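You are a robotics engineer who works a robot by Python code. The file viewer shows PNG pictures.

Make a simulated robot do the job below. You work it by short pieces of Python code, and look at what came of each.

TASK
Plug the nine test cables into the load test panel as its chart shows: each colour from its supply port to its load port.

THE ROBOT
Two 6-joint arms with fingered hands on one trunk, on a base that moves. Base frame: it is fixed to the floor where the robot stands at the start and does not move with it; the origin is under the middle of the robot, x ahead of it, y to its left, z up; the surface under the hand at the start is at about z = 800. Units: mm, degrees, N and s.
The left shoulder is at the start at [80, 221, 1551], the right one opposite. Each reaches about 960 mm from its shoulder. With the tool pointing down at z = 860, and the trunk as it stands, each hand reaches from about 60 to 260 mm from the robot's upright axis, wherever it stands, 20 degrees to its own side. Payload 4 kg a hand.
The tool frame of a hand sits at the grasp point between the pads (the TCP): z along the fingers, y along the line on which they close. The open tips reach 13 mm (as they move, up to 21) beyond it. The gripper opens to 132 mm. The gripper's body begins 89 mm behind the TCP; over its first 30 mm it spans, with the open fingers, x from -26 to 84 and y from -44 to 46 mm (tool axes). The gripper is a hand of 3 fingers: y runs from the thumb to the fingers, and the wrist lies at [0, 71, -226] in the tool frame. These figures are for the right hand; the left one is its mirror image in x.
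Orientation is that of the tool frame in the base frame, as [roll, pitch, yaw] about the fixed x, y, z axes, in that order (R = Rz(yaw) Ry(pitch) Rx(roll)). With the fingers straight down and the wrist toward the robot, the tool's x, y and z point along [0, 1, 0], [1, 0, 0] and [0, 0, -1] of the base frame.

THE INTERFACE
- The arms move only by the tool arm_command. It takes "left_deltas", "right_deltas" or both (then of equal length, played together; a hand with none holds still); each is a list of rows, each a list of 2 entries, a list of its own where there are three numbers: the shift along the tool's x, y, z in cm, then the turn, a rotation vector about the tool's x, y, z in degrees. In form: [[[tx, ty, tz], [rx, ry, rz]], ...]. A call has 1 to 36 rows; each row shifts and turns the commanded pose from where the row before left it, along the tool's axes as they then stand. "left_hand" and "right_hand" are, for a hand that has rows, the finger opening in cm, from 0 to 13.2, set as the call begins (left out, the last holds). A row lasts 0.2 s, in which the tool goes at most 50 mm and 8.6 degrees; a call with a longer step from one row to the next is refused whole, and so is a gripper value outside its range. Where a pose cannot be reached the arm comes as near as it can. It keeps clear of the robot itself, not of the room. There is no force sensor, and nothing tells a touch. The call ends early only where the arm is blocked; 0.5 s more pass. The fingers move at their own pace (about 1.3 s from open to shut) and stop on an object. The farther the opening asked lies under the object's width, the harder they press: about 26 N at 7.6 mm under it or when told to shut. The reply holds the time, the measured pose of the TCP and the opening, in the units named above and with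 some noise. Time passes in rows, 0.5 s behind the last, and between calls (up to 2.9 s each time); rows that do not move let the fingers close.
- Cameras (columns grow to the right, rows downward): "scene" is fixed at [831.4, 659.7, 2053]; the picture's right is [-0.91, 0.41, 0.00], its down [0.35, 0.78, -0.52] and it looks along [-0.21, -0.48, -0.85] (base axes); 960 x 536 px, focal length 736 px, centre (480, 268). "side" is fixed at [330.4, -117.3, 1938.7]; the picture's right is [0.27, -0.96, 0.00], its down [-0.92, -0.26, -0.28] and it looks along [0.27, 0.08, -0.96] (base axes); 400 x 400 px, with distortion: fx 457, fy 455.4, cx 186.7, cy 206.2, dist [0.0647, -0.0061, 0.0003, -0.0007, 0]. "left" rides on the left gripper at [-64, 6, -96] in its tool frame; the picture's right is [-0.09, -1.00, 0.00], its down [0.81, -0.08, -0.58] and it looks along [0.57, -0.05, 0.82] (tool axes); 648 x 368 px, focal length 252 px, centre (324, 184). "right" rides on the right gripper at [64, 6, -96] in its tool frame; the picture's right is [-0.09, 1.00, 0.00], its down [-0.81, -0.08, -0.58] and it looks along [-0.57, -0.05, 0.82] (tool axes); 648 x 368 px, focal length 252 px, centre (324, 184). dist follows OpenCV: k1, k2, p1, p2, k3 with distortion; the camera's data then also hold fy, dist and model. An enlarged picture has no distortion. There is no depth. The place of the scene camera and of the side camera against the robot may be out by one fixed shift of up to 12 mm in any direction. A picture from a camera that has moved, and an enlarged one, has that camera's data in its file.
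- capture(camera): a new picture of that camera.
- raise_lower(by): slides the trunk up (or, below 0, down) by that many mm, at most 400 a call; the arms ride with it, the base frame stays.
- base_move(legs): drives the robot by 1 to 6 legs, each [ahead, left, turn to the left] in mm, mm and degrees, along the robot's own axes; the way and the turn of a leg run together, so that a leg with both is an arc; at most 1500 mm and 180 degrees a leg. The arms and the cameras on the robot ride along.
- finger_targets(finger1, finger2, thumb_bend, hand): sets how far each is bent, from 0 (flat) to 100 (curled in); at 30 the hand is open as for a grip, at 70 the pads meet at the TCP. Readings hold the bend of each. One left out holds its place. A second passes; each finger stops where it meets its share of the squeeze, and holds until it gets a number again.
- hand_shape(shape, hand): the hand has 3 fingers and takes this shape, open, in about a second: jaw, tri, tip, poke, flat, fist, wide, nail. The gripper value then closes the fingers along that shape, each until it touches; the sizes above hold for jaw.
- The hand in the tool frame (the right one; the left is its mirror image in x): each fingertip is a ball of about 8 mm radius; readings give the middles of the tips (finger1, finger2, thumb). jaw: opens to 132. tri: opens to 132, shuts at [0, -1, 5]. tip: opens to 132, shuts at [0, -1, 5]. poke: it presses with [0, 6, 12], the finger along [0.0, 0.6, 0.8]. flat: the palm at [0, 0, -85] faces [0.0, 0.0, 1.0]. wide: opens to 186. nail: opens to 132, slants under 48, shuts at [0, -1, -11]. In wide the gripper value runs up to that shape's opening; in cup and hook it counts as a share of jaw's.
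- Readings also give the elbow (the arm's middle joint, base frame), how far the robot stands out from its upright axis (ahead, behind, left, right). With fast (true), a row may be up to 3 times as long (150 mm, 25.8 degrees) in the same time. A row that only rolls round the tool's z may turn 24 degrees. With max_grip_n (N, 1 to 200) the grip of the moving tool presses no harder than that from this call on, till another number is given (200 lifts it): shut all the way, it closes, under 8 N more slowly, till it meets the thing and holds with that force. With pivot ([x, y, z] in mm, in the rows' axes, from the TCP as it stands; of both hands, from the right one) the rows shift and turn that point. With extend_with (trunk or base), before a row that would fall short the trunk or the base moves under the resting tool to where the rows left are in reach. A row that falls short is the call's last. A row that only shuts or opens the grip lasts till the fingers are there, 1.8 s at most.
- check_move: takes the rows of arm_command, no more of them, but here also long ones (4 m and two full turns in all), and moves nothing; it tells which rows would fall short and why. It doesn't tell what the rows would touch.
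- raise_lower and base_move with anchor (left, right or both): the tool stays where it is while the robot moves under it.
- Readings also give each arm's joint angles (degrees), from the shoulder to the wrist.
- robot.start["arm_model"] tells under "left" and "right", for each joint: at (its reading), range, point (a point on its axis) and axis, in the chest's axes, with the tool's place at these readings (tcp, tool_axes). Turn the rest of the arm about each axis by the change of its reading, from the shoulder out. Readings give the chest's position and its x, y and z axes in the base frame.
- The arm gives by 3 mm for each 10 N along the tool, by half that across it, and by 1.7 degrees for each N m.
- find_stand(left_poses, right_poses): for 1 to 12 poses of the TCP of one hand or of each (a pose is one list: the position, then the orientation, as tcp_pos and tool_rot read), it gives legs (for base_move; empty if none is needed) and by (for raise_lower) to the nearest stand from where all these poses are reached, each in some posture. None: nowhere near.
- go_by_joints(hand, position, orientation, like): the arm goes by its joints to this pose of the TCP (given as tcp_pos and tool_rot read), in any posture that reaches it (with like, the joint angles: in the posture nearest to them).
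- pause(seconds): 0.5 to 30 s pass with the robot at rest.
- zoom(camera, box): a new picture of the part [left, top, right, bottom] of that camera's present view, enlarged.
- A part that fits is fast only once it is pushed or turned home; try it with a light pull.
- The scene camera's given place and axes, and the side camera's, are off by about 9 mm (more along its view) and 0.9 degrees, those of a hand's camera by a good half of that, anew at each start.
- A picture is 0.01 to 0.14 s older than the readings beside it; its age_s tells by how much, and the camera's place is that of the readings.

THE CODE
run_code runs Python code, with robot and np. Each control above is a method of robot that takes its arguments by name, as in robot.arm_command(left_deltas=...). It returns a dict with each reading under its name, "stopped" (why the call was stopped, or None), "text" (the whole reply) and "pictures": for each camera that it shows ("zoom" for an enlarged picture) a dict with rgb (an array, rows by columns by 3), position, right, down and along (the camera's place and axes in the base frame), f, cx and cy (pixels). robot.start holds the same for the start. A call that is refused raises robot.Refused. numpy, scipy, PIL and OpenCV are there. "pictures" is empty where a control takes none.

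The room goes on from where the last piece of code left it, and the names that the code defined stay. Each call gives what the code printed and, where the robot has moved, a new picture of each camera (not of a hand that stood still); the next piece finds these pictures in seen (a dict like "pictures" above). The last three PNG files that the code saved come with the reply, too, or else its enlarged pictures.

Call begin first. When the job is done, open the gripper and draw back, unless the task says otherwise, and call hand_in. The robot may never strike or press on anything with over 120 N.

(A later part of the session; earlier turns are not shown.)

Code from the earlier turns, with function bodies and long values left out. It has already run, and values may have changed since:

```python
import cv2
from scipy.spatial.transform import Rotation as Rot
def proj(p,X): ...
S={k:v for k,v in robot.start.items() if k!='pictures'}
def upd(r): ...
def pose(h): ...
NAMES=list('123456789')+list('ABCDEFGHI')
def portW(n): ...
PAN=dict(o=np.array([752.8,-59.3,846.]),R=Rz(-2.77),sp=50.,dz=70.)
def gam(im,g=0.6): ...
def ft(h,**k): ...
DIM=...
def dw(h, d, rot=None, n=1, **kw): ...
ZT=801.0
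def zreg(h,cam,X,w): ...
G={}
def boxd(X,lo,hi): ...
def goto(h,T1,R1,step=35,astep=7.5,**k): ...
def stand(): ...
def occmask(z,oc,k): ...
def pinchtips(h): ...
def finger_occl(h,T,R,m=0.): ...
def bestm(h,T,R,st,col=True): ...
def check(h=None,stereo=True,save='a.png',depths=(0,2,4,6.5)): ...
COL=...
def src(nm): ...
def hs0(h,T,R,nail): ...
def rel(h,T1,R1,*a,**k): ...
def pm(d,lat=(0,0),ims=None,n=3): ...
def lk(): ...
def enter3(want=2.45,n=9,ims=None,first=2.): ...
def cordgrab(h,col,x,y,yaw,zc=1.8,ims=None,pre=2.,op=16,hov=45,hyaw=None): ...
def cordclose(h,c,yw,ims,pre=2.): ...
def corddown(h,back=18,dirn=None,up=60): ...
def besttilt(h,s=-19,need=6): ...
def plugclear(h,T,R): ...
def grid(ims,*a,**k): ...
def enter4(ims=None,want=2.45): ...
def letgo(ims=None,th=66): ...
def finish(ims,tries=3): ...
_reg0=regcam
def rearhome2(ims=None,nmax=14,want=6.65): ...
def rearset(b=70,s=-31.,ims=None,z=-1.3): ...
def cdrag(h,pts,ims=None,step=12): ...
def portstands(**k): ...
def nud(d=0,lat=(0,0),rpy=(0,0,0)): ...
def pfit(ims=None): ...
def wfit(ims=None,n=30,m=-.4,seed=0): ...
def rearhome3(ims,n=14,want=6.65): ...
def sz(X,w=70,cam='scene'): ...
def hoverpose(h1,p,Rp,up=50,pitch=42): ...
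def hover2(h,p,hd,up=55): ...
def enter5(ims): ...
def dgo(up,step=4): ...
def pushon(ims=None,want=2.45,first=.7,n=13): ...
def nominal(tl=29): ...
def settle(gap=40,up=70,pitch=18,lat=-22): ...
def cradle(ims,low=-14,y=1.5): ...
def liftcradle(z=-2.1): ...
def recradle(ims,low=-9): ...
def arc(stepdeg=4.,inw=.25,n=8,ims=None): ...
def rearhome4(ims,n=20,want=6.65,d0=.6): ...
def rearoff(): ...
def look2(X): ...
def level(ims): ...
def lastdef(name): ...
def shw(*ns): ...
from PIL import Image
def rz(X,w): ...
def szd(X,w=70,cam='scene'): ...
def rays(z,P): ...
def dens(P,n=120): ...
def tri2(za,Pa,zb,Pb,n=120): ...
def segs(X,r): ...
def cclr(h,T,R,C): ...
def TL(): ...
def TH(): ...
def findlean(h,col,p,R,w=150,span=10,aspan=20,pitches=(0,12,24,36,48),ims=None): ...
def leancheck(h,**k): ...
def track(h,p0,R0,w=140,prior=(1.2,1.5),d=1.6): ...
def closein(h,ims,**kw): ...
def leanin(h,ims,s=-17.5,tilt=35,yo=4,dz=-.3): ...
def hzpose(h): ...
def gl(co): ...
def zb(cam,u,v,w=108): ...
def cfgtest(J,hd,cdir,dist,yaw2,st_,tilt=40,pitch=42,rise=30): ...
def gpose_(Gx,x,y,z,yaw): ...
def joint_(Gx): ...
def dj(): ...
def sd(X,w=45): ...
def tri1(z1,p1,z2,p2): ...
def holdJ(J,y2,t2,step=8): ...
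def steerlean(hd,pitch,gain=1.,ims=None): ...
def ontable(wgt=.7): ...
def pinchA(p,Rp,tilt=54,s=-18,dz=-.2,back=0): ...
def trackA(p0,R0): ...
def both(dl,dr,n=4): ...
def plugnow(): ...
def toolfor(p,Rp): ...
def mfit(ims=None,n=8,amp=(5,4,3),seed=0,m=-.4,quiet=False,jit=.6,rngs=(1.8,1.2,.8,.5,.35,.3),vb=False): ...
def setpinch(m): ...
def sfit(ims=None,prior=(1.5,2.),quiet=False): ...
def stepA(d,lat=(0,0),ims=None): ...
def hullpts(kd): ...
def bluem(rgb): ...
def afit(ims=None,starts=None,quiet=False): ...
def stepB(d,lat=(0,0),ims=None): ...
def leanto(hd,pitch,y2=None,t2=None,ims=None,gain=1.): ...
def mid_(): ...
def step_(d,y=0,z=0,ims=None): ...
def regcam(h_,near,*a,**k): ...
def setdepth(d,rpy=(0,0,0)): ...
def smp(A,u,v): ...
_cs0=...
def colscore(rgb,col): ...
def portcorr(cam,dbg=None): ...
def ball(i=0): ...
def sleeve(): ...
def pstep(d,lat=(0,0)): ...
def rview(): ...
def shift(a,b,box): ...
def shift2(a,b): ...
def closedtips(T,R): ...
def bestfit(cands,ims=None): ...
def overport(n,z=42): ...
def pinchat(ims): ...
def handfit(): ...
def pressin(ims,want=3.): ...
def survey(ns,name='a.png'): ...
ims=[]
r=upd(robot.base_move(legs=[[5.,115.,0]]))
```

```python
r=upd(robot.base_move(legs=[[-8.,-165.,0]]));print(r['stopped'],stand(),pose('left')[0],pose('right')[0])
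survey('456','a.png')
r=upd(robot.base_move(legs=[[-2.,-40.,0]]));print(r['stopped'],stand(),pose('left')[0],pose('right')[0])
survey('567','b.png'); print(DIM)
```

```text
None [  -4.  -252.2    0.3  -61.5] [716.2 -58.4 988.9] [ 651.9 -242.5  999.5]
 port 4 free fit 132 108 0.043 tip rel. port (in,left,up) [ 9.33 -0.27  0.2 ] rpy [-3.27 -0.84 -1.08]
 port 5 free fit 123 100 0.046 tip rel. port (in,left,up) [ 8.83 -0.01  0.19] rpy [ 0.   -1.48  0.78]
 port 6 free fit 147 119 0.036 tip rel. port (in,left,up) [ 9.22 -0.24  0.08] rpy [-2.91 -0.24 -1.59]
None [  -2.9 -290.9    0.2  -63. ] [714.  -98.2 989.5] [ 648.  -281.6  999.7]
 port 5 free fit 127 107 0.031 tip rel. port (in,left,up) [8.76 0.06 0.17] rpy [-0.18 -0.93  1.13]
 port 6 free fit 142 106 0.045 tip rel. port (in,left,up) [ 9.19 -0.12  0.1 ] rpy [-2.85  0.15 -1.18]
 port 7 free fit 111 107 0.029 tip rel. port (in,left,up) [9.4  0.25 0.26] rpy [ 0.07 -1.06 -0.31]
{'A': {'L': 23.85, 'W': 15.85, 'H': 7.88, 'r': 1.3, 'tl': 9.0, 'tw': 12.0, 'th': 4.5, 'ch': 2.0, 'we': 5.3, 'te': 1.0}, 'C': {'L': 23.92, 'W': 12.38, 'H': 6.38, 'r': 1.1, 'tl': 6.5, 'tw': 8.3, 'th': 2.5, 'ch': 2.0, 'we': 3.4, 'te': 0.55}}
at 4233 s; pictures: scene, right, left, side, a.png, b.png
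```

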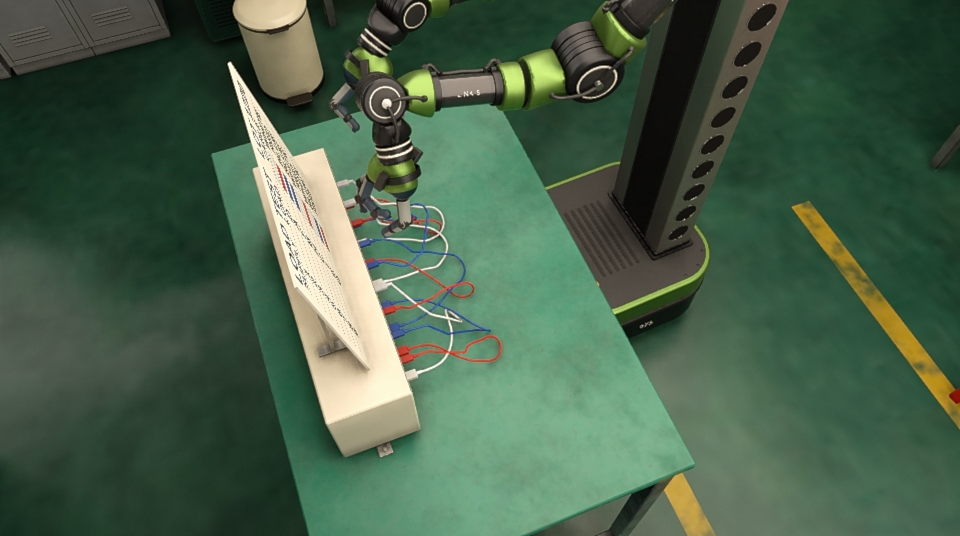

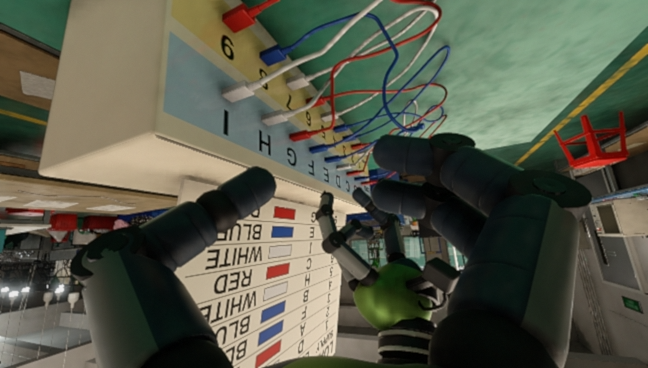

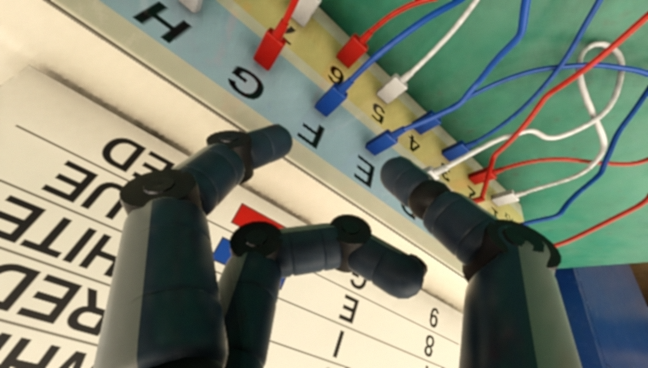

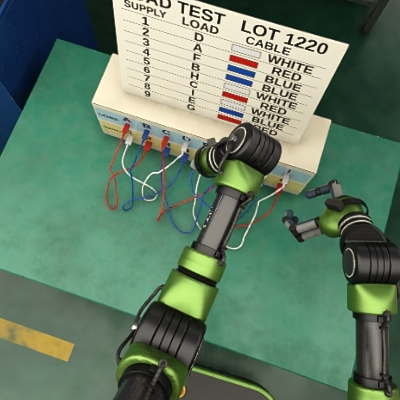

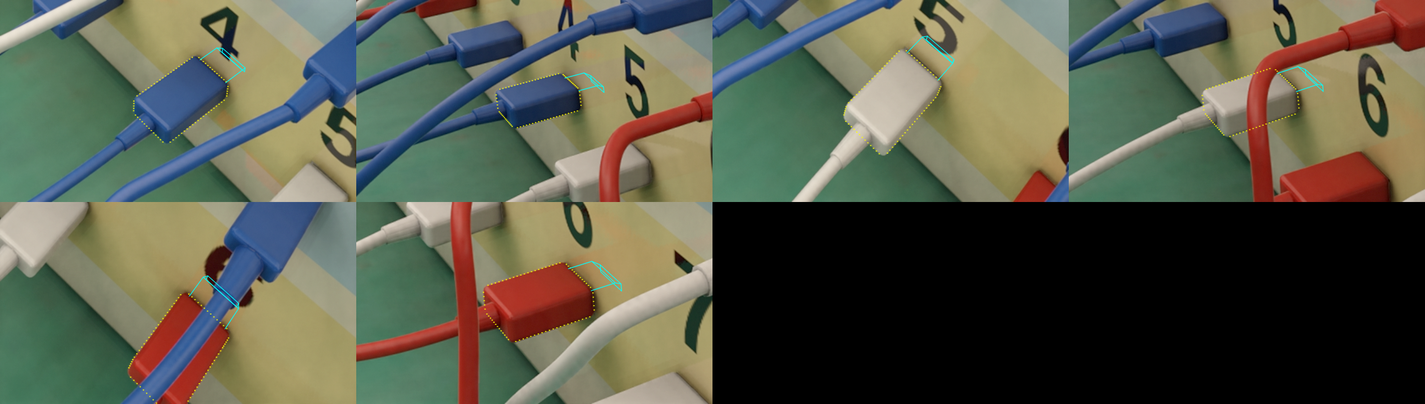

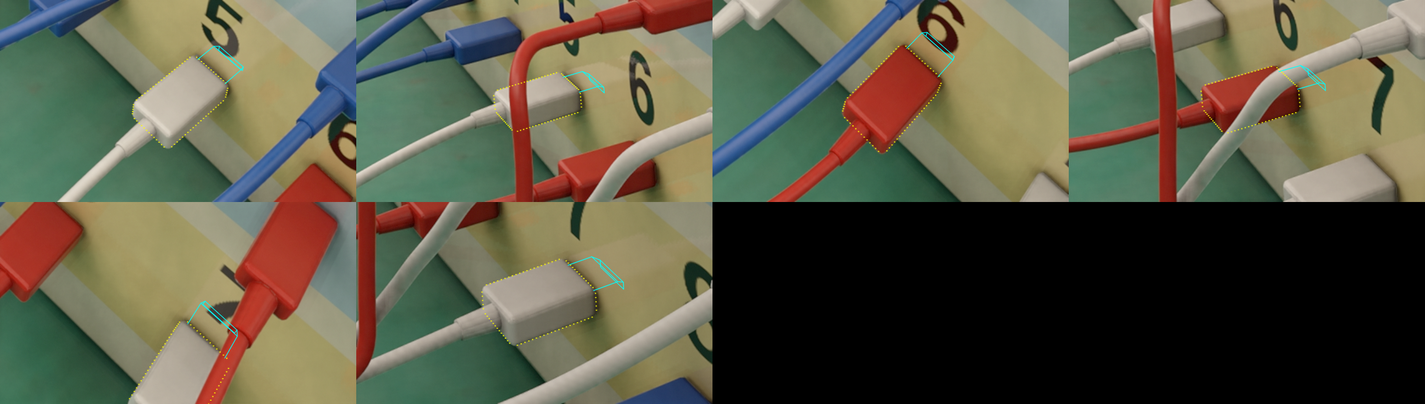

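```python
import time;t0_=time.time()
def grabviews():
    out=[]
    for k in('left','right'):
        cam=regcam(k,portW('E'),verbose=False);z=zreg(k,cam,np.array([670.,-60,865]),330 if k=='left' else 260);z['oc']=occmask(z,finger_occl(k,*z['T'],m=3),1);out.append(z)
    return out
VW=grabviews()
dw('left',[-70,0,8],n=5);VW+=grabviews()[:1]
r=upd(robot.base_move(legs=[[0.,85.,0]]));VW+=grabviews()
grid([np.ascontiguousarray(gam(z['rgb'])*np.where(z['oc'],.4,1)[...,None]).astype(np.uint8)[::-1,::-1] for z in VW],'a.png',2)
gx,gy,gz=np.meshgrid(np.arange(590,730,2.),np.arange(-190,70,2.),np.arange(803,955,2.),indexing='ij');VX=np.c_[gx.ravel(),gy.ravel(),gz.ravel()]
CORD={}
for col in('blue','red','white'):
    yes=np.zeros(len(VX),int);no=np.zeros(len(VX),int);yr=np.zeros(len(VX),int)
    for i,z in enumerate(VW):
        rgb=cv2.GaussianBlur(z['rgb'],(0,0),.8);m=cv2.dilate((_cs0(rgb,col)>0).astype(np.uint8),np.ones((5,5),np.uint8))>0
        oth=np.zeros(m.shape,bool)
        for c2 in('blue','red','white'):
            if c2!=col: oth|=_cs0(rgb,c2)>0
        uv=proj(z,VX).astype(int);ok=(uv[:,0]>=0)&(uv[:,0]<648)&(uv[:,1]>=0)&(uv[:,1]<368)&((VX-z['position'])@z['along']>20);u=np.clip(uv[:,0],0,647);v=np.clip(uv[:,1],0,367)
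        ok&=~z['oc'][v,u];y_=ok&m[v,u];yes+=y_;no+=ok&~m[v,u]&~oth[v,u]
        if i in(1,4): yr+=y_
    CORD[col]=VX[(yes>=3)&(no==0)];print(col,len(CORD[col]))
im=np.full((420,1500,3),40,np.uint8)
for col,c in(('white',(255,255,255)),('red',(255,60,60)),('blue',(80,120,255))):
    for P in CORD[col]:
        cv2.circle(im,(int((70-P[1])*2.5),int((745-P[0])*2.5)),1,c,-1);cv2.circle(im,(700+int((P[0]-590)*2.5),int((960-P[2])*2.5)),1,c,-1)
Image.fromarray(im).save('b.png');print(time.time()-t0_)
```

```text
blue 4496
red 3235
white 14442
49.27502489089966
at 4236 s; pictures: scene, right, left, side, a.png, b.png
```

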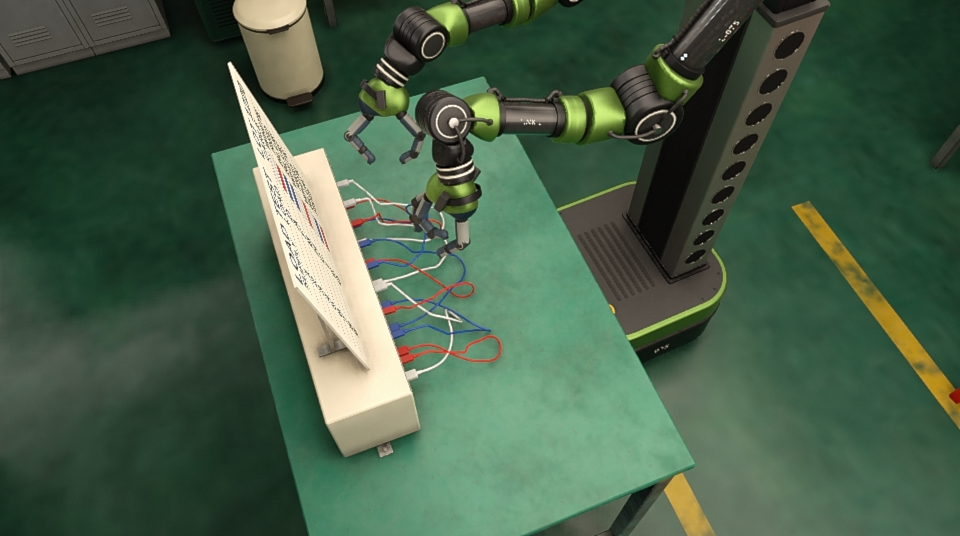

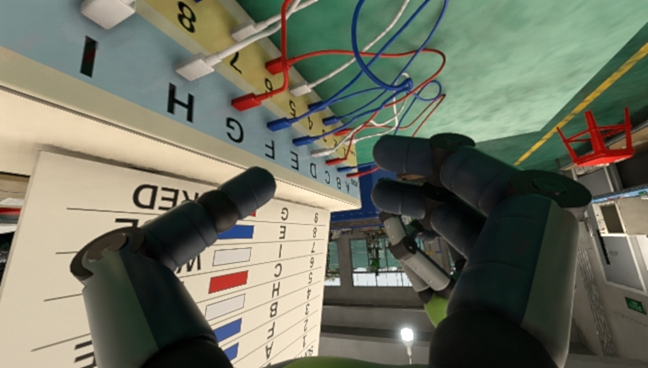

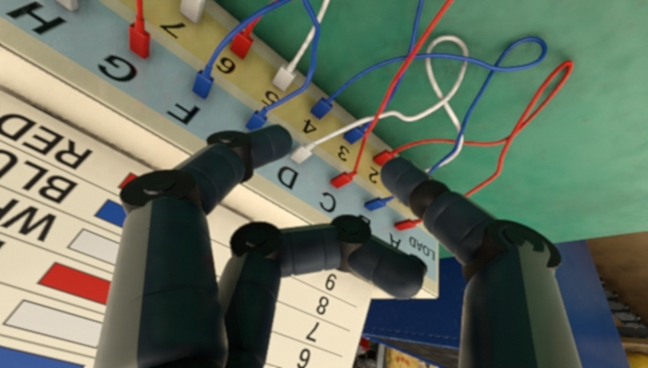

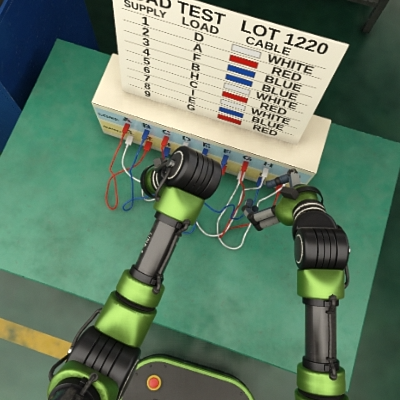

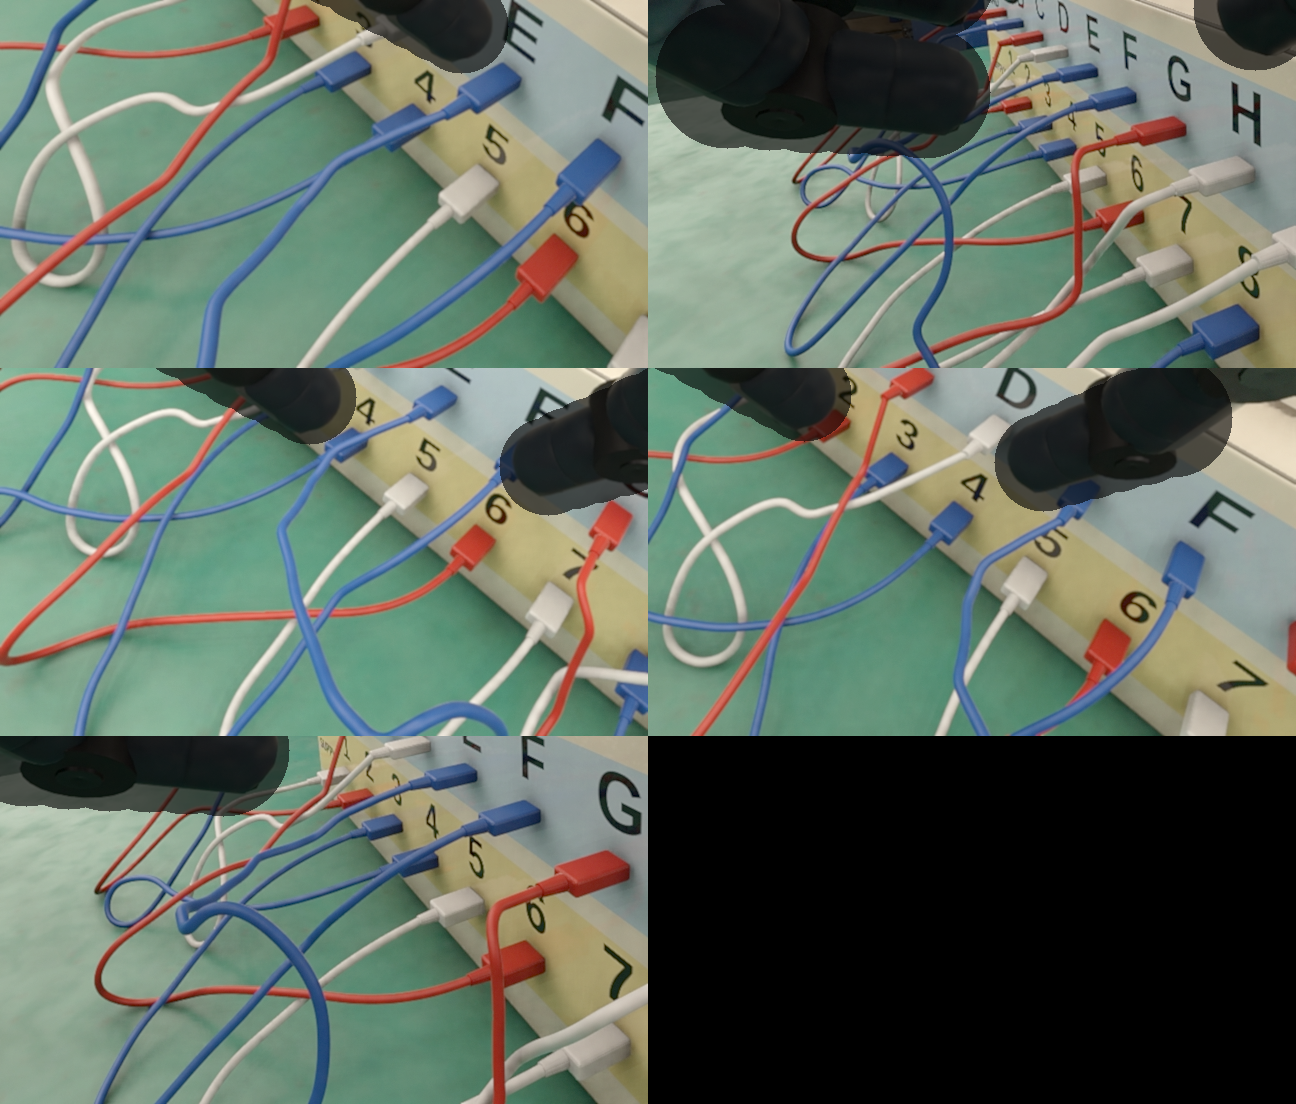

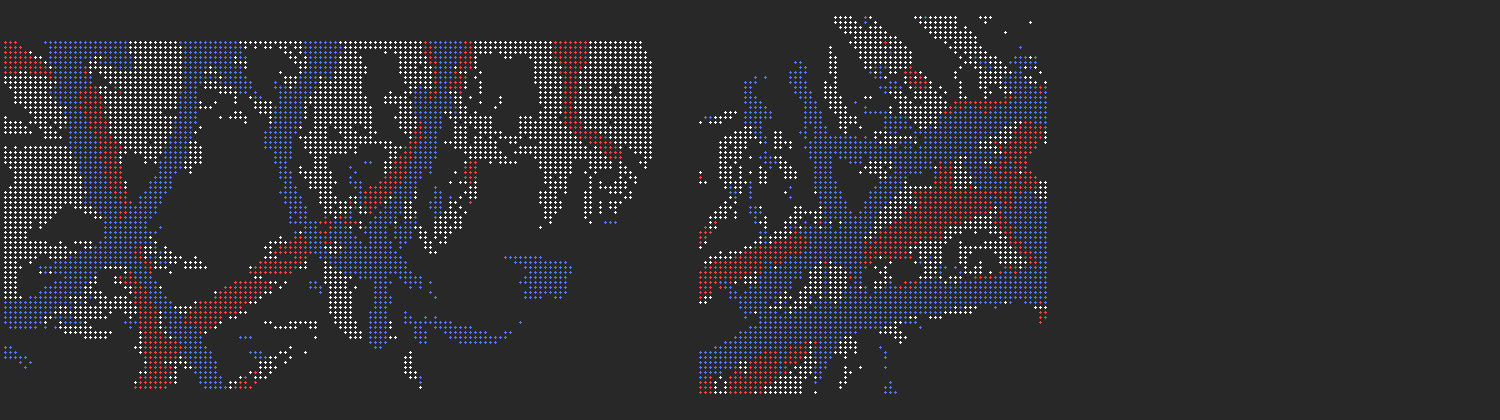

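```python
t0_=time.time()
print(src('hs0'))
def poly(P,st_=3.):
    P=np.array(P,float);o=[]
    for a,b in zip(P[:-1],P[1:]): o+=list(np.linspace(a,b,int(np.linalg.norm(b-a)/st_)+1,endpoint=False))
    return np.array(o+[P[-1]])
CL={'E':[(717,-57,916),(695,-43,908),(680,-42,903),(655,-50,905),(630,-75,905),(615,-105,912),(615,-130,930),(635,-145,940),(640,-165,920),(620,-190,840)],
'F':[(714,-107,916),(690,-102,905),(668,-88,888),(650,-80,868),(615,-82,835),(560,-65,810)],
'D':[(719,-7,916),(700,10,895),(680,30,875),(665,55,872),(640,85,850)],
'C':[(722,43,916),(700,35,880),(665,25,872),(620,15,862),(580,12,850)],
'6':[(713,-107,846),(690,-92,840),(665,-62,835),(635,-25,835),(600,5,840),(580,12,850)],
'4':[(718,-7,846),(690,0,838),(665,18,832),(640,60,830)],
'3':[(720,43,846),(680,35,835),(640,15,828),(600,-15,820)],
'G':[(712,-157,916),(695,-157,912),(680,-170,870),(620,-170,840)]}
CP=np.vstack([poly(v) for v in CL.values()]);CN=np.concatenate([[k]*len(poly(v)) for k,v in CL.items()])
RP=[];RR=[]
for n in NAMES:
    if n=='5': continue
    for s_ in np.arange(2,37,4.):
        for y_ in((-3.5,3.5) if s_<25 else (0,)): RP.append(portW(n)+PAN['R']@[-s_,y_,0]);RR.append(4.5 if s_<25 else 3)
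RP=np.array(RP);RR=np.array(RR)
from scipy.spatial import cKDTree
KC=cKDTree(CP);KR=cKDTree(RP);P5=portW('5')
rs=np.random.default_rng(0);RES=[]
for hh in('left','right'):
    X0,r0=hs0(hh,np.zeros(3),np.eye(3),False);sg=-1 if hh=='left' else 1
    f1=np.array([sg*11.5,8.2,5.7]);th=np.array([0,-8.4,4.4]);print(hh,len(X0),np.round(X0[[0,9,10]]).tolist())
    Rs=Rot.random(60000,random_state=1).as_matrix();Rs=Rs[(Rs[:,0,2]>.15)&(Rs[:,2,2]<-.1)]
    for mode in('two','f1L','f1R','thL','thR'):
        if mode=='two':
            d=Rs@((f1-th)/np.linalg.norm(f1-th));R_=Rs[(np.abs(d[:,0])<.25)&(np.abs(d[:,2])<.3)];T_=P5+PAN['R']@[-30,0,0]-R_@((f1+th)/2)
        else:
            b_,o_=(f1,th) if mode[0]=='f' else (th,f1);sy=1 if mode[2]=='L' else -1
            d=Rs@(o_-b_);R_=Rs[(d[:,0]<-4)|(d[:,1]*sy>8)|(d[:,2]>14)];T_=P5+PAN['R']@[-31,sy*10.5,2]-R_@b_
        R_,T_=R_[:2500],T_[:2500];X=T_[:,None]+np.einsum('nij,kj->nki',R_,X0);F=X.reshape(-1,3)
        dc=(KC.query(F)[0].reshape(len(X),-1)-r0-1.7);dr=(KR.query(F)[0].reshape(len(X),-1)-r0-4.5).min(1)
        Xp=(F-PAN['o'])@PAN['R'];dp=(np.minimum(boxd(Xp,[0,-256,-45],[140,286,126]),boxd(Xp,[45,-225,126],[160,255,520])).reshape(len(X),-1)-r0).min(1);dt=(X[...,2]-r0-ZT).min(1)
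        sc=np.minimum(np.minimum(dr-4,dp-3),np.minimum(dt-4,dc.min(1)+8))
        for i in np.argsort(-sc)[:3]:
            k=dc[i].argmin();RES.append((sc[i],hh,mode,T_[i],R_[i]));print(hh,mode,'sc %.0f rigid %.0f panel %.0f cord %.0f'%(sc[i],dr[i],dp[i],dc[i].min()),CN[KC.query(X[i,k])[1]],'z',np.round(R_[i][:,2],2),'y',np.round(R_[i][:,1],2))
print(time.time()-t0_)
```

```text
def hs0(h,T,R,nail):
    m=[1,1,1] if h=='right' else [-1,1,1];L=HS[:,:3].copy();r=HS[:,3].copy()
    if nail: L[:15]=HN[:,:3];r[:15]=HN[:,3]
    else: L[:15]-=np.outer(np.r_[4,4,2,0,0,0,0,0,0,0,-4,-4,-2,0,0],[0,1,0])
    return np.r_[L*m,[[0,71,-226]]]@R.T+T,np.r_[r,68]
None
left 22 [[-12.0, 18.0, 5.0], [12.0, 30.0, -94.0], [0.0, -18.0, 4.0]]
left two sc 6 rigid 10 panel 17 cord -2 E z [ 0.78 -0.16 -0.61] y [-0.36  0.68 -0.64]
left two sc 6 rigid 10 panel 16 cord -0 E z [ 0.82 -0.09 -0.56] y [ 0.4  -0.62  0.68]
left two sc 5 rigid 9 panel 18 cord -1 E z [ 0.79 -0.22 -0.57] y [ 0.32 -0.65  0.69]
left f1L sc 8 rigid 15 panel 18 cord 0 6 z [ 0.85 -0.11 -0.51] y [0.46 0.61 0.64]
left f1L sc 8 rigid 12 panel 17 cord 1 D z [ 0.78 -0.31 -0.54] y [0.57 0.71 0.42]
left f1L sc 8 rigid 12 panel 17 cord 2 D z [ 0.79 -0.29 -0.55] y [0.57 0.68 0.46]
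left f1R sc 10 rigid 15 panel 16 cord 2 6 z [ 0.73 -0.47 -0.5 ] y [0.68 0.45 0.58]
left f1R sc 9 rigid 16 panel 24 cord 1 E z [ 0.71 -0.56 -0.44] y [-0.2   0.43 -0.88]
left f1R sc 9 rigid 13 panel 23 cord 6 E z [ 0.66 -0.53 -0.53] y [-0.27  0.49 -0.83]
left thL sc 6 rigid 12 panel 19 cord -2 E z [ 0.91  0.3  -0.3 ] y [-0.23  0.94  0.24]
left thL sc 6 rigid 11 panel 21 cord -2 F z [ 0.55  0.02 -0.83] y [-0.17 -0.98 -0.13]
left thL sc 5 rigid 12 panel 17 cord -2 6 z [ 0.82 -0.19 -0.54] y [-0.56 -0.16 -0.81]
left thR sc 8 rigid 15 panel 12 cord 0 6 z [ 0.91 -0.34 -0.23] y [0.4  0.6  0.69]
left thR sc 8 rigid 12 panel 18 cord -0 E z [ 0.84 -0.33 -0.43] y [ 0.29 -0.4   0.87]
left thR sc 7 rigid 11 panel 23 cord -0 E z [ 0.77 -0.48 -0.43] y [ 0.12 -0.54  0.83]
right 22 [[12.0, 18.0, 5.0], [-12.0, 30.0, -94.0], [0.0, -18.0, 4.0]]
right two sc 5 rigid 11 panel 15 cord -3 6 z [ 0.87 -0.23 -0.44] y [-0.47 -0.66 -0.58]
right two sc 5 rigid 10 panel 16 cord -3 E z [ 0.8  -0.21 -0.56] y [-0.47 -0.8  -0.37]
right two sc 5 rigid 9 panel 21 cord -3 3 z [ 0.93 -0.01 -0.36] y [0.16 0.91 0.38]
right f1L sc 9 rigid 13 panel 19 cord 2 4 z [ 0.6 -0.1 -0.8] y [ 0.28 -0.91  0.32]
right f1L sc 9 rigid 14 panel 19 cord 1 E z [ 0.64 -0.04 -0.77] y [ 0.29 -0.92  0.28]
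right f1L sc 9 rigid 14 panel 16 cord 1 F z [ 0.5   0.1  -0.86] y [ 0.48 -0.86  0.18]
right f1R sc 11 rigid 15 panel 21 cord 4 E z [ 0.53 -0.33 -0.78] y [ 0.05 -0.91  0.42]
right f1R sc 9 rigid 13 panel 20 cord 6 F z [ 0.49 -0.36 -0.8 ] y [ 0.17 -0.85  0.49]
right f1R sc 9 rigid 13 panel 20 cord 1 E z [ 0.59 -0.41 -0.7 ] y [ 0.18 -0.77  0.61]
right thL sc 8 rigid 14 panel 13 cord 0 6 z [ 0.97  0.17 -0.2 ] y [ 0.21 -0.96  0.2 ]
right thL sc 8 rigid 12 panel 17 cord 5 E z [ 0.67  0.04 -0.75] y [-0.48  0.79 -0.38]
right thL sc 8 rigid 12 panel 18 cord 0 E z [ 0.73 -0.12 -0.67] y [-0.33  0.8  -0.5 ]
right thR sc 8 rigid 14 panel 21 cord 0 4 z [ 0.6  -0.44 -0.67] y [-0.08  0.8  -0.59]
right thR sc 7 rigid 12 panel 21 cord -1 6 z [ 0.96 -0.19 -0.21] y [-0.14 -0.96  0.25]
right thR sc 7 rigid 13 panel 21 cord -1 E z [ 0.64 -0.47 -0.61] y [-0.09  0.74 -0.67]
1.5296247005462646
at 4236 s; pictures: none, as the robot has not moved
```

```python
t0_=time.time()
def clr(X,r0):
    F=X.reshape(-1,3);n=len(X)
    dc=(KC.query(F)[0].reshape(n,-1)-r0-1.7).min(1);dr=(KR.query(F)[0].reshape(n,-1)-r0-4.5).min(1)
    Xp=(F-PAN['o'])@PAN['R'];dp=(np.minimum(boxd(Xp,[0,-256,-45],[140,286,126]),boxd(Xp,[45,-225,126],[160,255,520])).reshape(n,-1)-r0).min(1);dt=(X[...,2]-r0-ZT).min(1)
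    return dc,dr,dp,dt
CAND=[]
for hh in('left','right'):
    X0,r0=hs0(hh,np.zeros(3),np.eye(3),False);sg=-1 if hh=='left' else 1
    X0[:15]-=np.outer(np.r_[10,8,4,1,0,0,0,0,0,0,-10,-8,-4,-1,0],[0,1,0])
    f1=np.array([sg*11.5,8.2,5.7]);th=np.array([0,-8.4,4.4])
    Rs=Rot.random(400000,random_state=2).as_matrix();Rs=Rs[(Rs[:,0,2]>.3)&(Rs[:,2,2]<-.2)&(np.abs(Rs[:,1,2])<.7)]
    for mode in('two','f1L','f1R','thL','thR'):
        if mode=='two':
            d=Rs@((f1-th)/np.linalg.norm(f1-th));R_=Rs[(np.abs(d[:,0])<.2)&(np.abs(d[:,2])<.25)];T_=P5+PAN['R']@[-30,0,0]-R_@((f1+th)/2)
        else:
            b_,o_=(f1,th) if mode[0]=='f' else (th,f1);sy=1 if mode[2]=='L' else -1
            d=Rs@(o_-b_);R_=Rs[(d[:,0]<3)&((d[:,1]*sy>6)|(d[:,2]>12))];T_=P5+PAN['R']@[-31,sy*10.5,1]-R_@b_
        R_,T_=R_[:9000],T_[:9000];X=T_[:,None]+np.einsum('nij,kj->nki',R_,X0);dc,dr,dp,dt=clr(X,r0)
        k=np.nonzero((dc>-7)&(dr>8)&(dp>7)&(dt>8))[0][:700];R_,T_,X=R_[k],T_[k],X[k]
        if not len(k): continue
        best=np.full(len(k),-99.);bd=np.zeros((len(k),3))
        for wz,ex in((1,(0,0,0)),(1,(0,0,.4)),(1,(0,0,1)),(1,(-.4,0,0)),(1,(0,.3,.3)),(1,(0,.3,0)),(1,(0,-.3,.3)),(.3,(0,.2,1))):
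            D=-R_[:,:,2]*wz+ex;D/=np.linalg.norm(D,axis=1)[:,None];m=np.full(len(k),99.)
            for s_ in range(0,131,7):
                a,b,c,d=clr(X+D[:,None]*s_,r0);m=np.minimum(m,np.minimum(a,np.minimum(b,c)-6))
            u=m>best;best[u]=m[u];bd[u]=D[u]
        for i in np.argsort(-best)[:12]: CAND.append((best[i],hh,mode,T_[i],R_[i],bd[i]))
print(time.time()-t0_)
CAND.sort(key=lambda c:-c[0]);GOOD=[];cnt={}
for c in CAND:
    key=(c[1],c[2]);cnt[key]=cnt.get(key,0)+1
    if c[0]<-8 or cnt[key]>6 or time.time()-t0_>70: continue
    ms=[(min(bestm(c[1],c[3],c[4],st_),bestm(c[1],c[3]+c[5]*120,c[4],st_)),st_) for st_ in[(0,y_,0,dz_) for y_ in(-350,-200,-50,100,250) for dz_ in(-70,-170)]];m,st_=max(ms)
    if m>8: GOOD.append((*c,st_,m));print(len(GOOD)-1,c[1],c[2],'sweep %.0f'%c[0],'z',np.round(c[4][:,2],2),'y',np.round(c[4][:,1],2),'D',np.round(c[5],2),st_,round(m))
print(time.time()-t0_)
```

```text
66.59652376174927
0 left f1L sweep 2 z [ 0.64 -0.06 -0.77] y [0.75 0.3  0.6 ] D [-0.49  0.28  0.82] (0, -200, 0, -70) 15
1 left f1L sweep 2 z [ 0.6  -0.09 -0.8 ] y [0.79 0.26 0.56] D [-0.46  0.3   0.84] (0, -200, 0, -70) 12
2 left f1L sweep 2 z [ 0.6  -0.09 -0.79] y [0.78 0.26 0.56] D [-0.46  0.3   0.84] (0, -200, 0, -70) 12
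3 left f1L sweep 1 z [ 0.67 -0.36 -0.65] y [ 0.68 -0.03  0.73] D [-0.82  0.28  0.5 ] (0, 100, 0, -170) 20
4 left f1L sweep 1 z [ 0.68 -0.34 -0.65] y [ 0.67 -0.06  0.74] D [-0.83  0.26  0.49] (0, -200, 0, -70) 21
5 left f1L sweep 1 z [ 0.69 -0.33 -0.65] y [ 0.68 -0.03  0.74] D [-0.69  0.33  0.65] (0, -200, 0, -70) 21
6 right thR sweep -0 z [ 0.61 -0.59 -0.53] y [-0.79 -0.43 -0.44] D [-0.79  0.46  0.41] (0, -50, 0, -170) 16
7 left thL sweep -1 z [ 0.81 -0.31 -0.51] y [-0.56 -0.11 -0.82] D [-0.62  0.47  0.62] (0, -350, 0, -170) 17
8 left thL sweep -1 z [ 0.8  -0.31 -0.52] y [-0.54  0.01 -0.84] D [-0.8   0.31  0.52] (0, -350, 0, -170) 21
9 right thR sweep -1 z [ 0.61 -0.64 -0.47] y [-0.79 -0.43 -0.44] D [-0.79  0.5   0.37] (0, 100, 0, -170) 13
10 right thR sweep -1 z [ 0.64 -0.64 -0.43] y [-0.76 -0.46 -0.45] D [-0.8   0.49  0.33] (0, 100, 0, -170) 14
11 left thL sweep -1 z [ 0.79 -0.29 -0.54] y [-0.6  -0.14 -0.79] D [-0.61  0.46  0.65] (0, -350, 0, -170) 12
12 left f1R sweep -2 z [ 0.82 -0.42 -0.4 ] y [ 0.36  0.91 -0.22] D [-0.82  0.42  0.4 ] (0, -200, 0, -170) 32
13 left thL sweep -2 z [ 0.78 -0.35 -0.52] y [-0.59 -0.15 -0.79] D [-0.6   0.5   0.63] (0, -350, 0, -170) 16
14 left f1R sweep -2 z [ 0.81 -0.42 -0.41] y [ 0.35  0.91 -0.23] D [-0.81  0.42  0.41] (0, -200, 0, -170) 32
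15 left f1R sweep -2 z [ 0.78 -0.36 -0.51] y [ 0.34  0.93 -0.14] D [-0.69  0.58  0.44] (0, -50, 0, -170) 34
16 left thL sweep -2 z [ 0.62 -0.43 -0.65] y [-0.65  0.18 -0.74] D [-0.48  0.33  0.81] (0, -350, 0, -170) 31
17 left thL sweep -2 z [ 0.75 -0.33 -0.58] y [-0.58  0.09 -0.81] D [-0.86  0.25  0.43] (0, -350, 0, -170) 23
18 left f1R sweep -2 z [ 0.81 -0.38 -0.44] y [ 0.3   0.92 -0.25] D [-0.71  0.59  0.38] (0, -200, 0, -170) 32
19 right thR sweep -2 z [ 0.59 -0.65 -0.48] y [-0.8  -0.38 -0.46] D [-0.77  0.51  0.38] (0, 100, 0, -170) 16
20 right thR sweep -2 z [ 0.67 -0.6  -0.44] y [-0.74 -0.52 -0.43] D [-0.82  0.46  0.34] (0, -50, 0, -170) 13
21 left f1R sweep -2 z [ 0.52 -0.59 -0.62] y [ 0.05  0.74 -0.67] D [-0.4   0.46  0.79] (0, -50, 0, -170) 26
22 left f1R sweep -2 z [ 0.85 -0.31 -0.43] y [ 0.25  0.95 -0.2 ] D [-0.75  0.54  0.38] (0, -200, 0, -170) 38
23 right thR sweep -2 z [ 0.63 -0.56 -0.54] y [-0.77 -0.39 -0.49] D [-0.8   0.44  0.42] (0, -50, 0, -170) 17
24 right thL sweep -2 z [ 0.55  0.06 -0.83] y [-0.16  0.99 -0.03] D [-0.43  0.18  0.88] (0, 250, 0, -170) 36
25 right thL sweep -3 z [ 0.59  0.07 -0.81] y [-0.32  0.93 -0.15] D [-0.46  0.18  0.87] (0, 100, 0, -170) 36
26 right thL sweep -3 z [ 0.52  0.07 -0.85] y [-0.17  0.98 -0.03] D [-0.41  0.18  0.9 ] (0, 250, 0, -170) 35
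27 right f1L sweep -3 z [ 0.5  -0.01 -0.87] y [ 0.3  -0.94  0.18] D [-0.38 -0.22  0.9 ] (0, -50, 0, -170) 24
28 right f1L sweep -3 z [ 0.43  0.06 -0.9 ] y [ 0.15 -0.99  0.01] D [-0.32 -0.27  0.91] (0, -50, 0, -170) 29
29 right thL sweep -3 z [ 0.55  0.1  -0.83] y [-0.32  0.94 -0.11] D [-0.55  0.2   0.81] (0, 100, 0, -170) 34
30 left two sweep -3 z [ 0.66 -0.17 -0.74] y [-0.35  0.79 -0.5 ] D [-0.6   0.43  0.67] (0, -350, 0, -170) 41
31 right f1L sweep -3 z [ 0.46  0.12 -0.88] y [ 0.03 -0.99 -0.12] D [-0.46  0.18  0.87] (0, -50, 0, -170) 40
32 right thL sweep -3 z [ 0.57  0.04 -0.82] y [-0.12  0.99 -0.03] D [-0.44  0.2   0.87] (0, 250, 0, -170) 35
33 right thL sweep -3 z [ 0.58  0.1  -0.81] y [-0.34  0.93 -0.13] D [-0.57  0.2   0.79] (0, 100, 0, -170) 37
34 right f1L sweep -3 z [ 0.58  0.06 -0.81] y [ 0.22 -0.97  0.08] D [-0.45  0.19  0.87] (0, -50, 0, -170) 37
35 left two sweep -3 z [ 0.7  -0.13 -0.71] y [-0.33  0.82 -0.47] D [-0.64  0.4   0.65] (0, -350, 0, -170) 39
36 left two sweep -3 z [ 0.66 -0.17 -0.73] y [-0.34  0.8  -0.49] D [-0.6   0.43  0.67] (0, -350, 0, -170) 40
37 right f1L sweep -3 z [ 0.51  0.09 -0.85] y [ 0.08 -1.   -0.05] D [-0.4   0.17  0.9 ] (0, -50, 0, -170) 40
38 right f1R sweep -3 z [ 0.77 -0.28 -0.57] y [ 0.26  0.96 -0.13] D [-0.59  0.45  0.67] (0, 250, 0, -170) 34
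39 right f1L sweep -3 z [ 0.5   0.05 -0.86] y [ 0.18 -0.98  0.05] D [-0.38 -0.26  0.89] (0, -50, 0, -170) 31
40 left two sweep -3 z [ 0.69 -0.13 -0.71] y [-0.31  0.84 -0.45] D [-0.64  0.4   0.66] (0, -350, 0, -170) 40
41 left two sweep -3 z [ 0.67 -0.17 -0.72] y [-0.38  0.76 -0.53] D [-0.61  0.43  0.66] (0, -350, 0, -170) 38
42 left two sweep -3 z [ 0.68 -0.2  -0.7 ] y [-0.35  0.76 -0.55] D [-0.83  0.15  0.54] (0, -350, 0, -170) 40
43 right f1R sweep -3 z [ 0.74 -0.31 -0.59] y [ 0.33  0.94 -0.09] D [-0.56  0.47  0.68] (0, 250, 0, -170) 29
44 left thR sweep -4 z [ 0.71 -0.53 -0.46] y [-0.02 -0.67  0.74] D [-0.57  0.43  0.7 ] (0, -200, 0, -170) 38
45 left thR sweep -4 z [ 0.59 -0.59 -0.55] y [-0.11 -0.73  0.67] D [-0.47  0.47  0.75] (0, -350, 0, -170) 34
46 right two sweep -4 z [ 0.92 -0.05 -0.38] y [0.19 0.92 0.34] D [-0.87  0.33  0.36] (0, 100, 0, -170) 35
47 left thR sweep -4 z [ 0.65 -0.55 -0.52] y [-0.08 -0.73  0.68] D [-0.52  0.44  0.74] (0, -350, 0, -170) 37
48 left thR sweep -4 z [ 0.6  -0.57 -0.57] y [-0.1  -0.76  0.65] D [-0.47  0.45  0.76] (0, -350, 0, -170) 34
49 left thR sweep -4 z [ 0.79 -0.51 -0.34] y [ 0.29 -0.19  0.94] D [-0.66  0.43  0.62] (0, -50, 0, -170) 36
50 left thR sweep -4 z [ 0.77 -0.48 -0.42] y [ 0.05 -0.61  0.79] D [-0.63  0.39  0.67] (0, -200, 0, -170) 39
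51 right two sweep -5 z [ 0.62  0.08 -0.78] y [-0.31 -0.89 -0.34] D [-0.33 -0.04  0.94] (0, 250, 0, -170) 39
52 right two sweep -5 z [ 0.93  0.09 -0.34] y [0.03 0.94 0.33] D [-0.97 -0.06  0.25] (0, 100, 0, -170) 34
53 right two sweep -5 z [ 0.94  0.01 -0.34] y [0.11 0.94 0.33] D [-0.9   0.28  0.33] (0, 100, 0, -170) 40
54 right two sweep -5 z [ 0.93  0.11 -0.34] y [0.03 0.93 0.38] D [-0.97 -0.08  0.25] (0, -50, 0, -170) 36
68.59203290939331
at 4236 s; pictures: none, as the robot has not moved
```

```python
from PIL import Image
for c in ['scene','left','right']:
    r=robot.capture(camera=c)
    Image.fromarray(r['pictures'][c]['rgb']).save(c+'_now.png')
print(r['text'][-1500:])
for i in [0,4,5,12,30,35,36]:
    g=GOOD[i]; print(i,g[0],g[1],g[2],np.round(g[3],1),np.round(g[5],2),g[6],g[7])
```

```text
taken
0 1.8984235697532796 left f1L [710.3 -38.2 843.8] [-0.49  0.28  0.82] (0, -200, 0, -70) 14.775520019237717
4 0.6600336128599225 left f1L [716.3 -33.8 842.5] [-0.83  0.26  0.49] (0, -200, 0, -70) 20.80959849311654
5 0.5993651299446701 left f1L [715.9 -34.1 842.2] [-0.69  0.33  0.65] (0, -200, 0, -70) 20.62445337645036
12 -1.5092842773954487 left f1R [708.5 -73.5 840.8] [-0.82  0.42  0.4 ] (0, -200, 0, -170) 31.769232010420808
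30 -2.712257010372187 left two [715.6 -60.  847. ] [-0.6   0.43  0.67] (0, -350, 0, -170) 40.53988360977753
35 -2.918796628406432 left two [715.6 -60.1 846.5] [-0.64  0.4   0.65] (0, -350, 0, -170) 38.912006388933065
36 -2.933758830974017 left two [715.6 -59.9 846.9] [-0.6   0.43  0.67] (0, -350, 0, -170) 39.96809682919928
at 4236 s; pictures: scene_now.png, left_now.png, right_now.png
```

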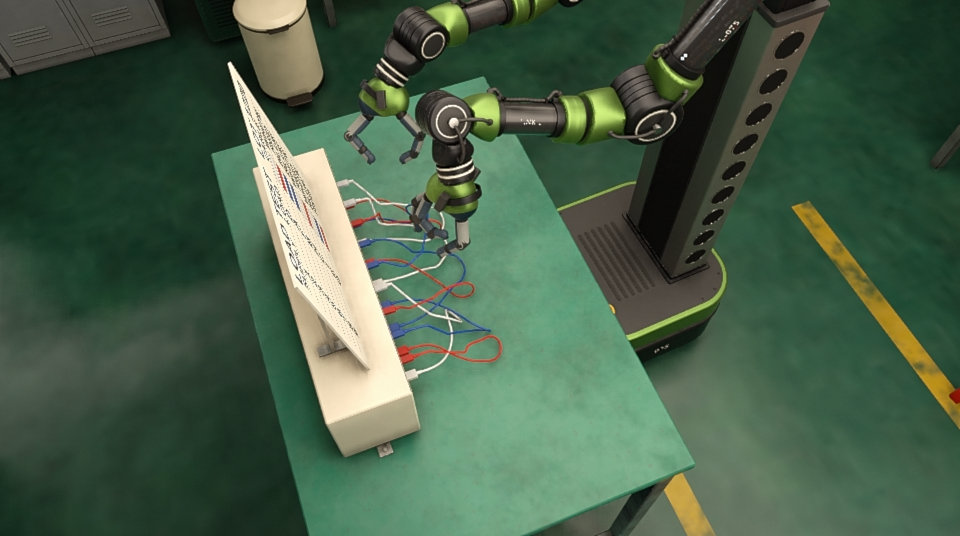

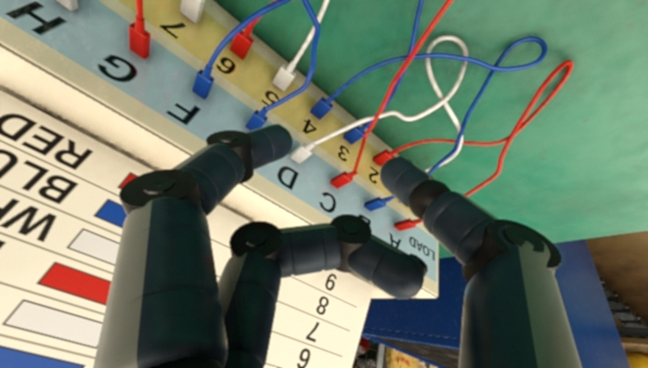

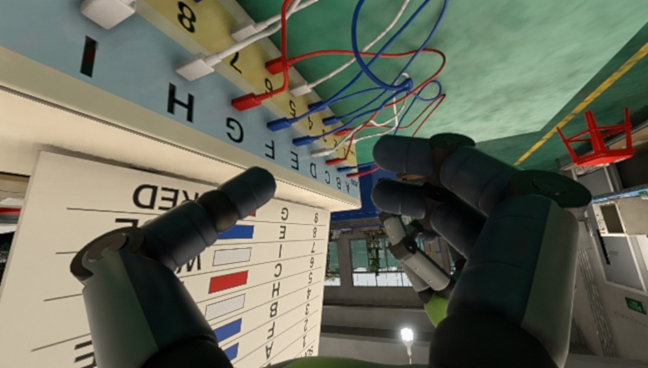

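```python
h='left';G.update(h='left',port='5',col=COL['5'],kind='A')
_,_,_,T5,R5,D5,_,_=GOOD[0]
ft('left',finger1=70,finger2=100,thumb_bend=70)
print(S['left_fingertips'],S['left_shape'])
goto('left',T5+D5*175,R5)
goto('left',T5+D5*110,R5)
print(pose('left'))
print(PAN['R'].T@(T5+R5@pinchtips('left')[0]-portW('5')),PAN['R'].T@(T5+R5@pinchtips('left')[1]-portW('5')))
```

```text
[[-11.5, 8.8, 4.7], [12.2, -21.7, -44.3], [0.1, -10.1, 4.1]] fingers
(array([655. ,  -6.6, 935.3]), array([[-0.19,  0.75,  0.64],
       [ 0.95,  0.3 , -0.06],
       [-0.24,  0.59, -0.77]]))
[-29.85  10.74   2.47] [-46.77  16.08  -9.49]
at 4243 s; pictures: scene, left, side
```

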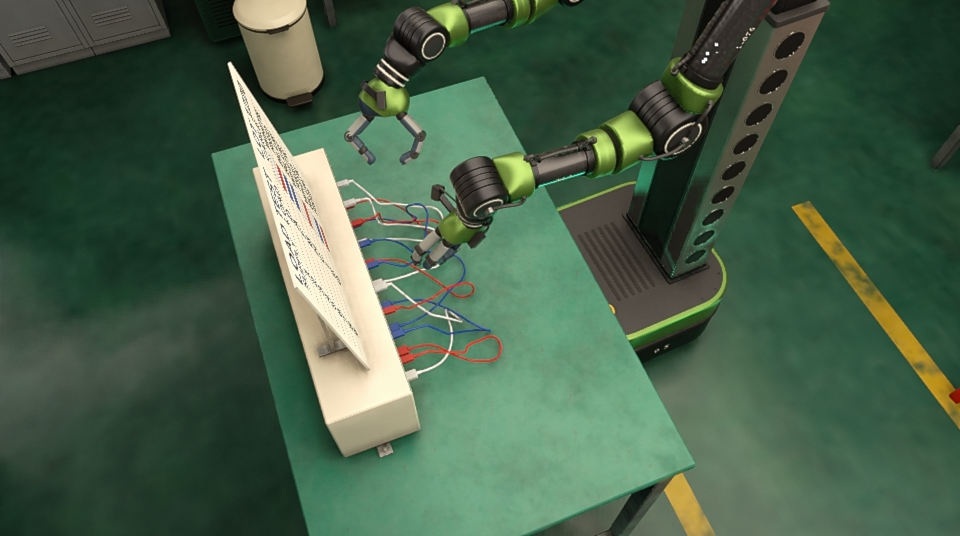

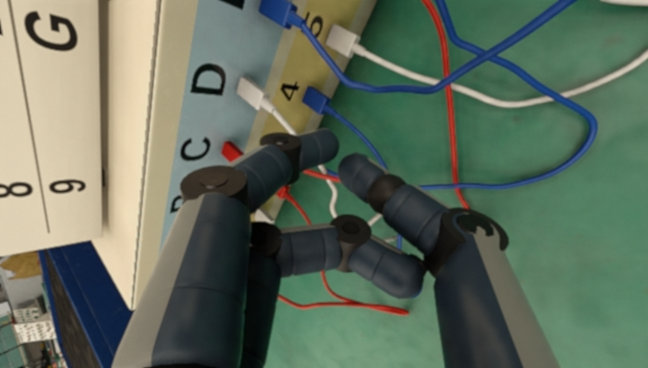

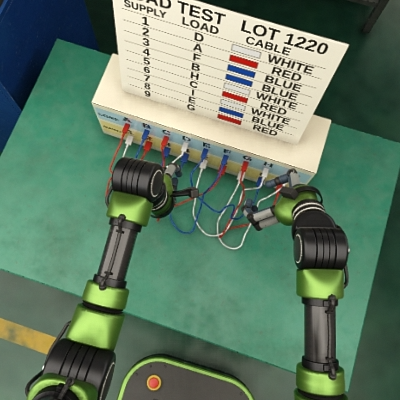

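```python
XP=PAN['R'][:,0]
def look5(name='r5.png'):
    r=robot.capture(camera='right');c=r['pictures']['right']
    X=portW('5')+np.array([-45,10,35])-np.array(c['position'])
    u=c['cx']+c['f']*X@c['right']/(X@c['along']);v=c['cy']+c['f']*X@c['down']/(X@c['along'])
    b=[int(max(0,u-110)),int(max(0,v-75)),int(min(648,u+110)),int(min(368,v+75))]
    z=robot.zoom(camera='right',box=b)['pictures']['zoom'];Image.fromarray(z['rgb']).rotate(180).save(name)
G['T'],G['RT']=pose('left')
rel('left',T5-XP*5+D5*65,R5,8)
look5()
print(ball(0))
```

```text
[-67.71  27.24  56.07]
at 4244 s; pictures: scene, left, side, r5.png
```

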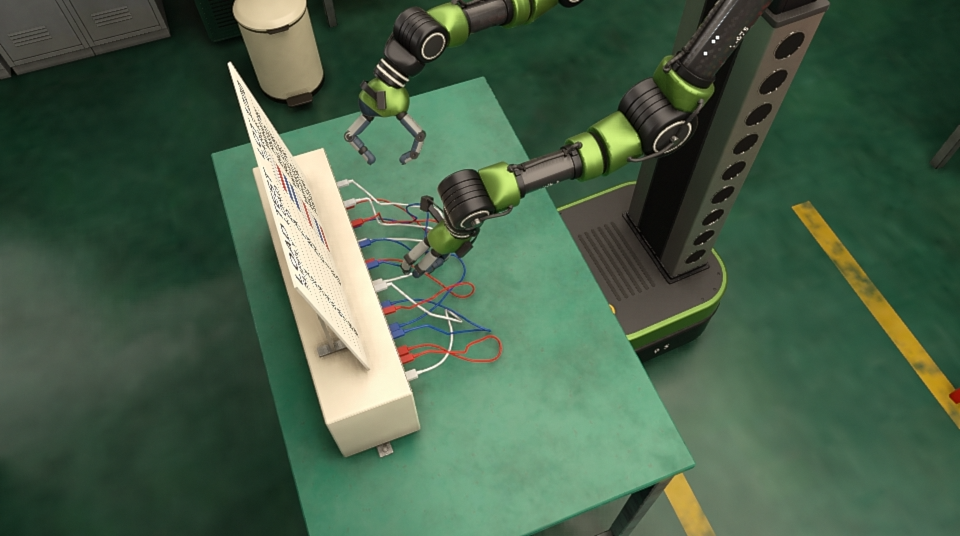

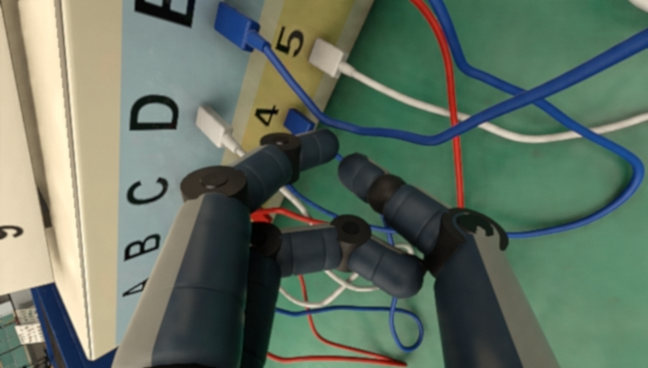

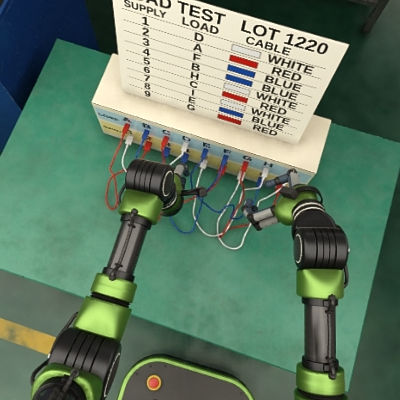

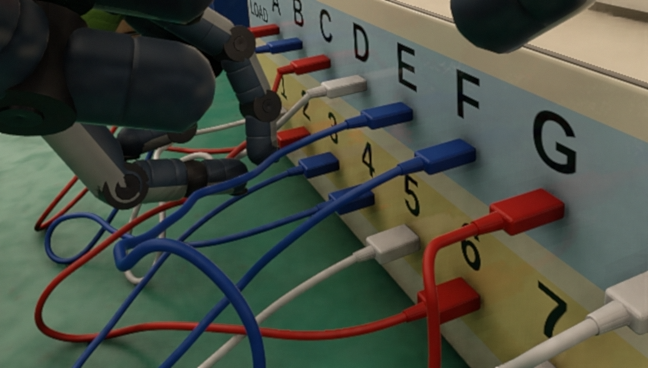

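```python
rel('left',T5-XP*5+D5*40,R5,5)
look5()
print(ball(0))
```

```text
[-55.07  20.89  35.46]
at 4246 s; pictures: scene, left, side, r5.png
```

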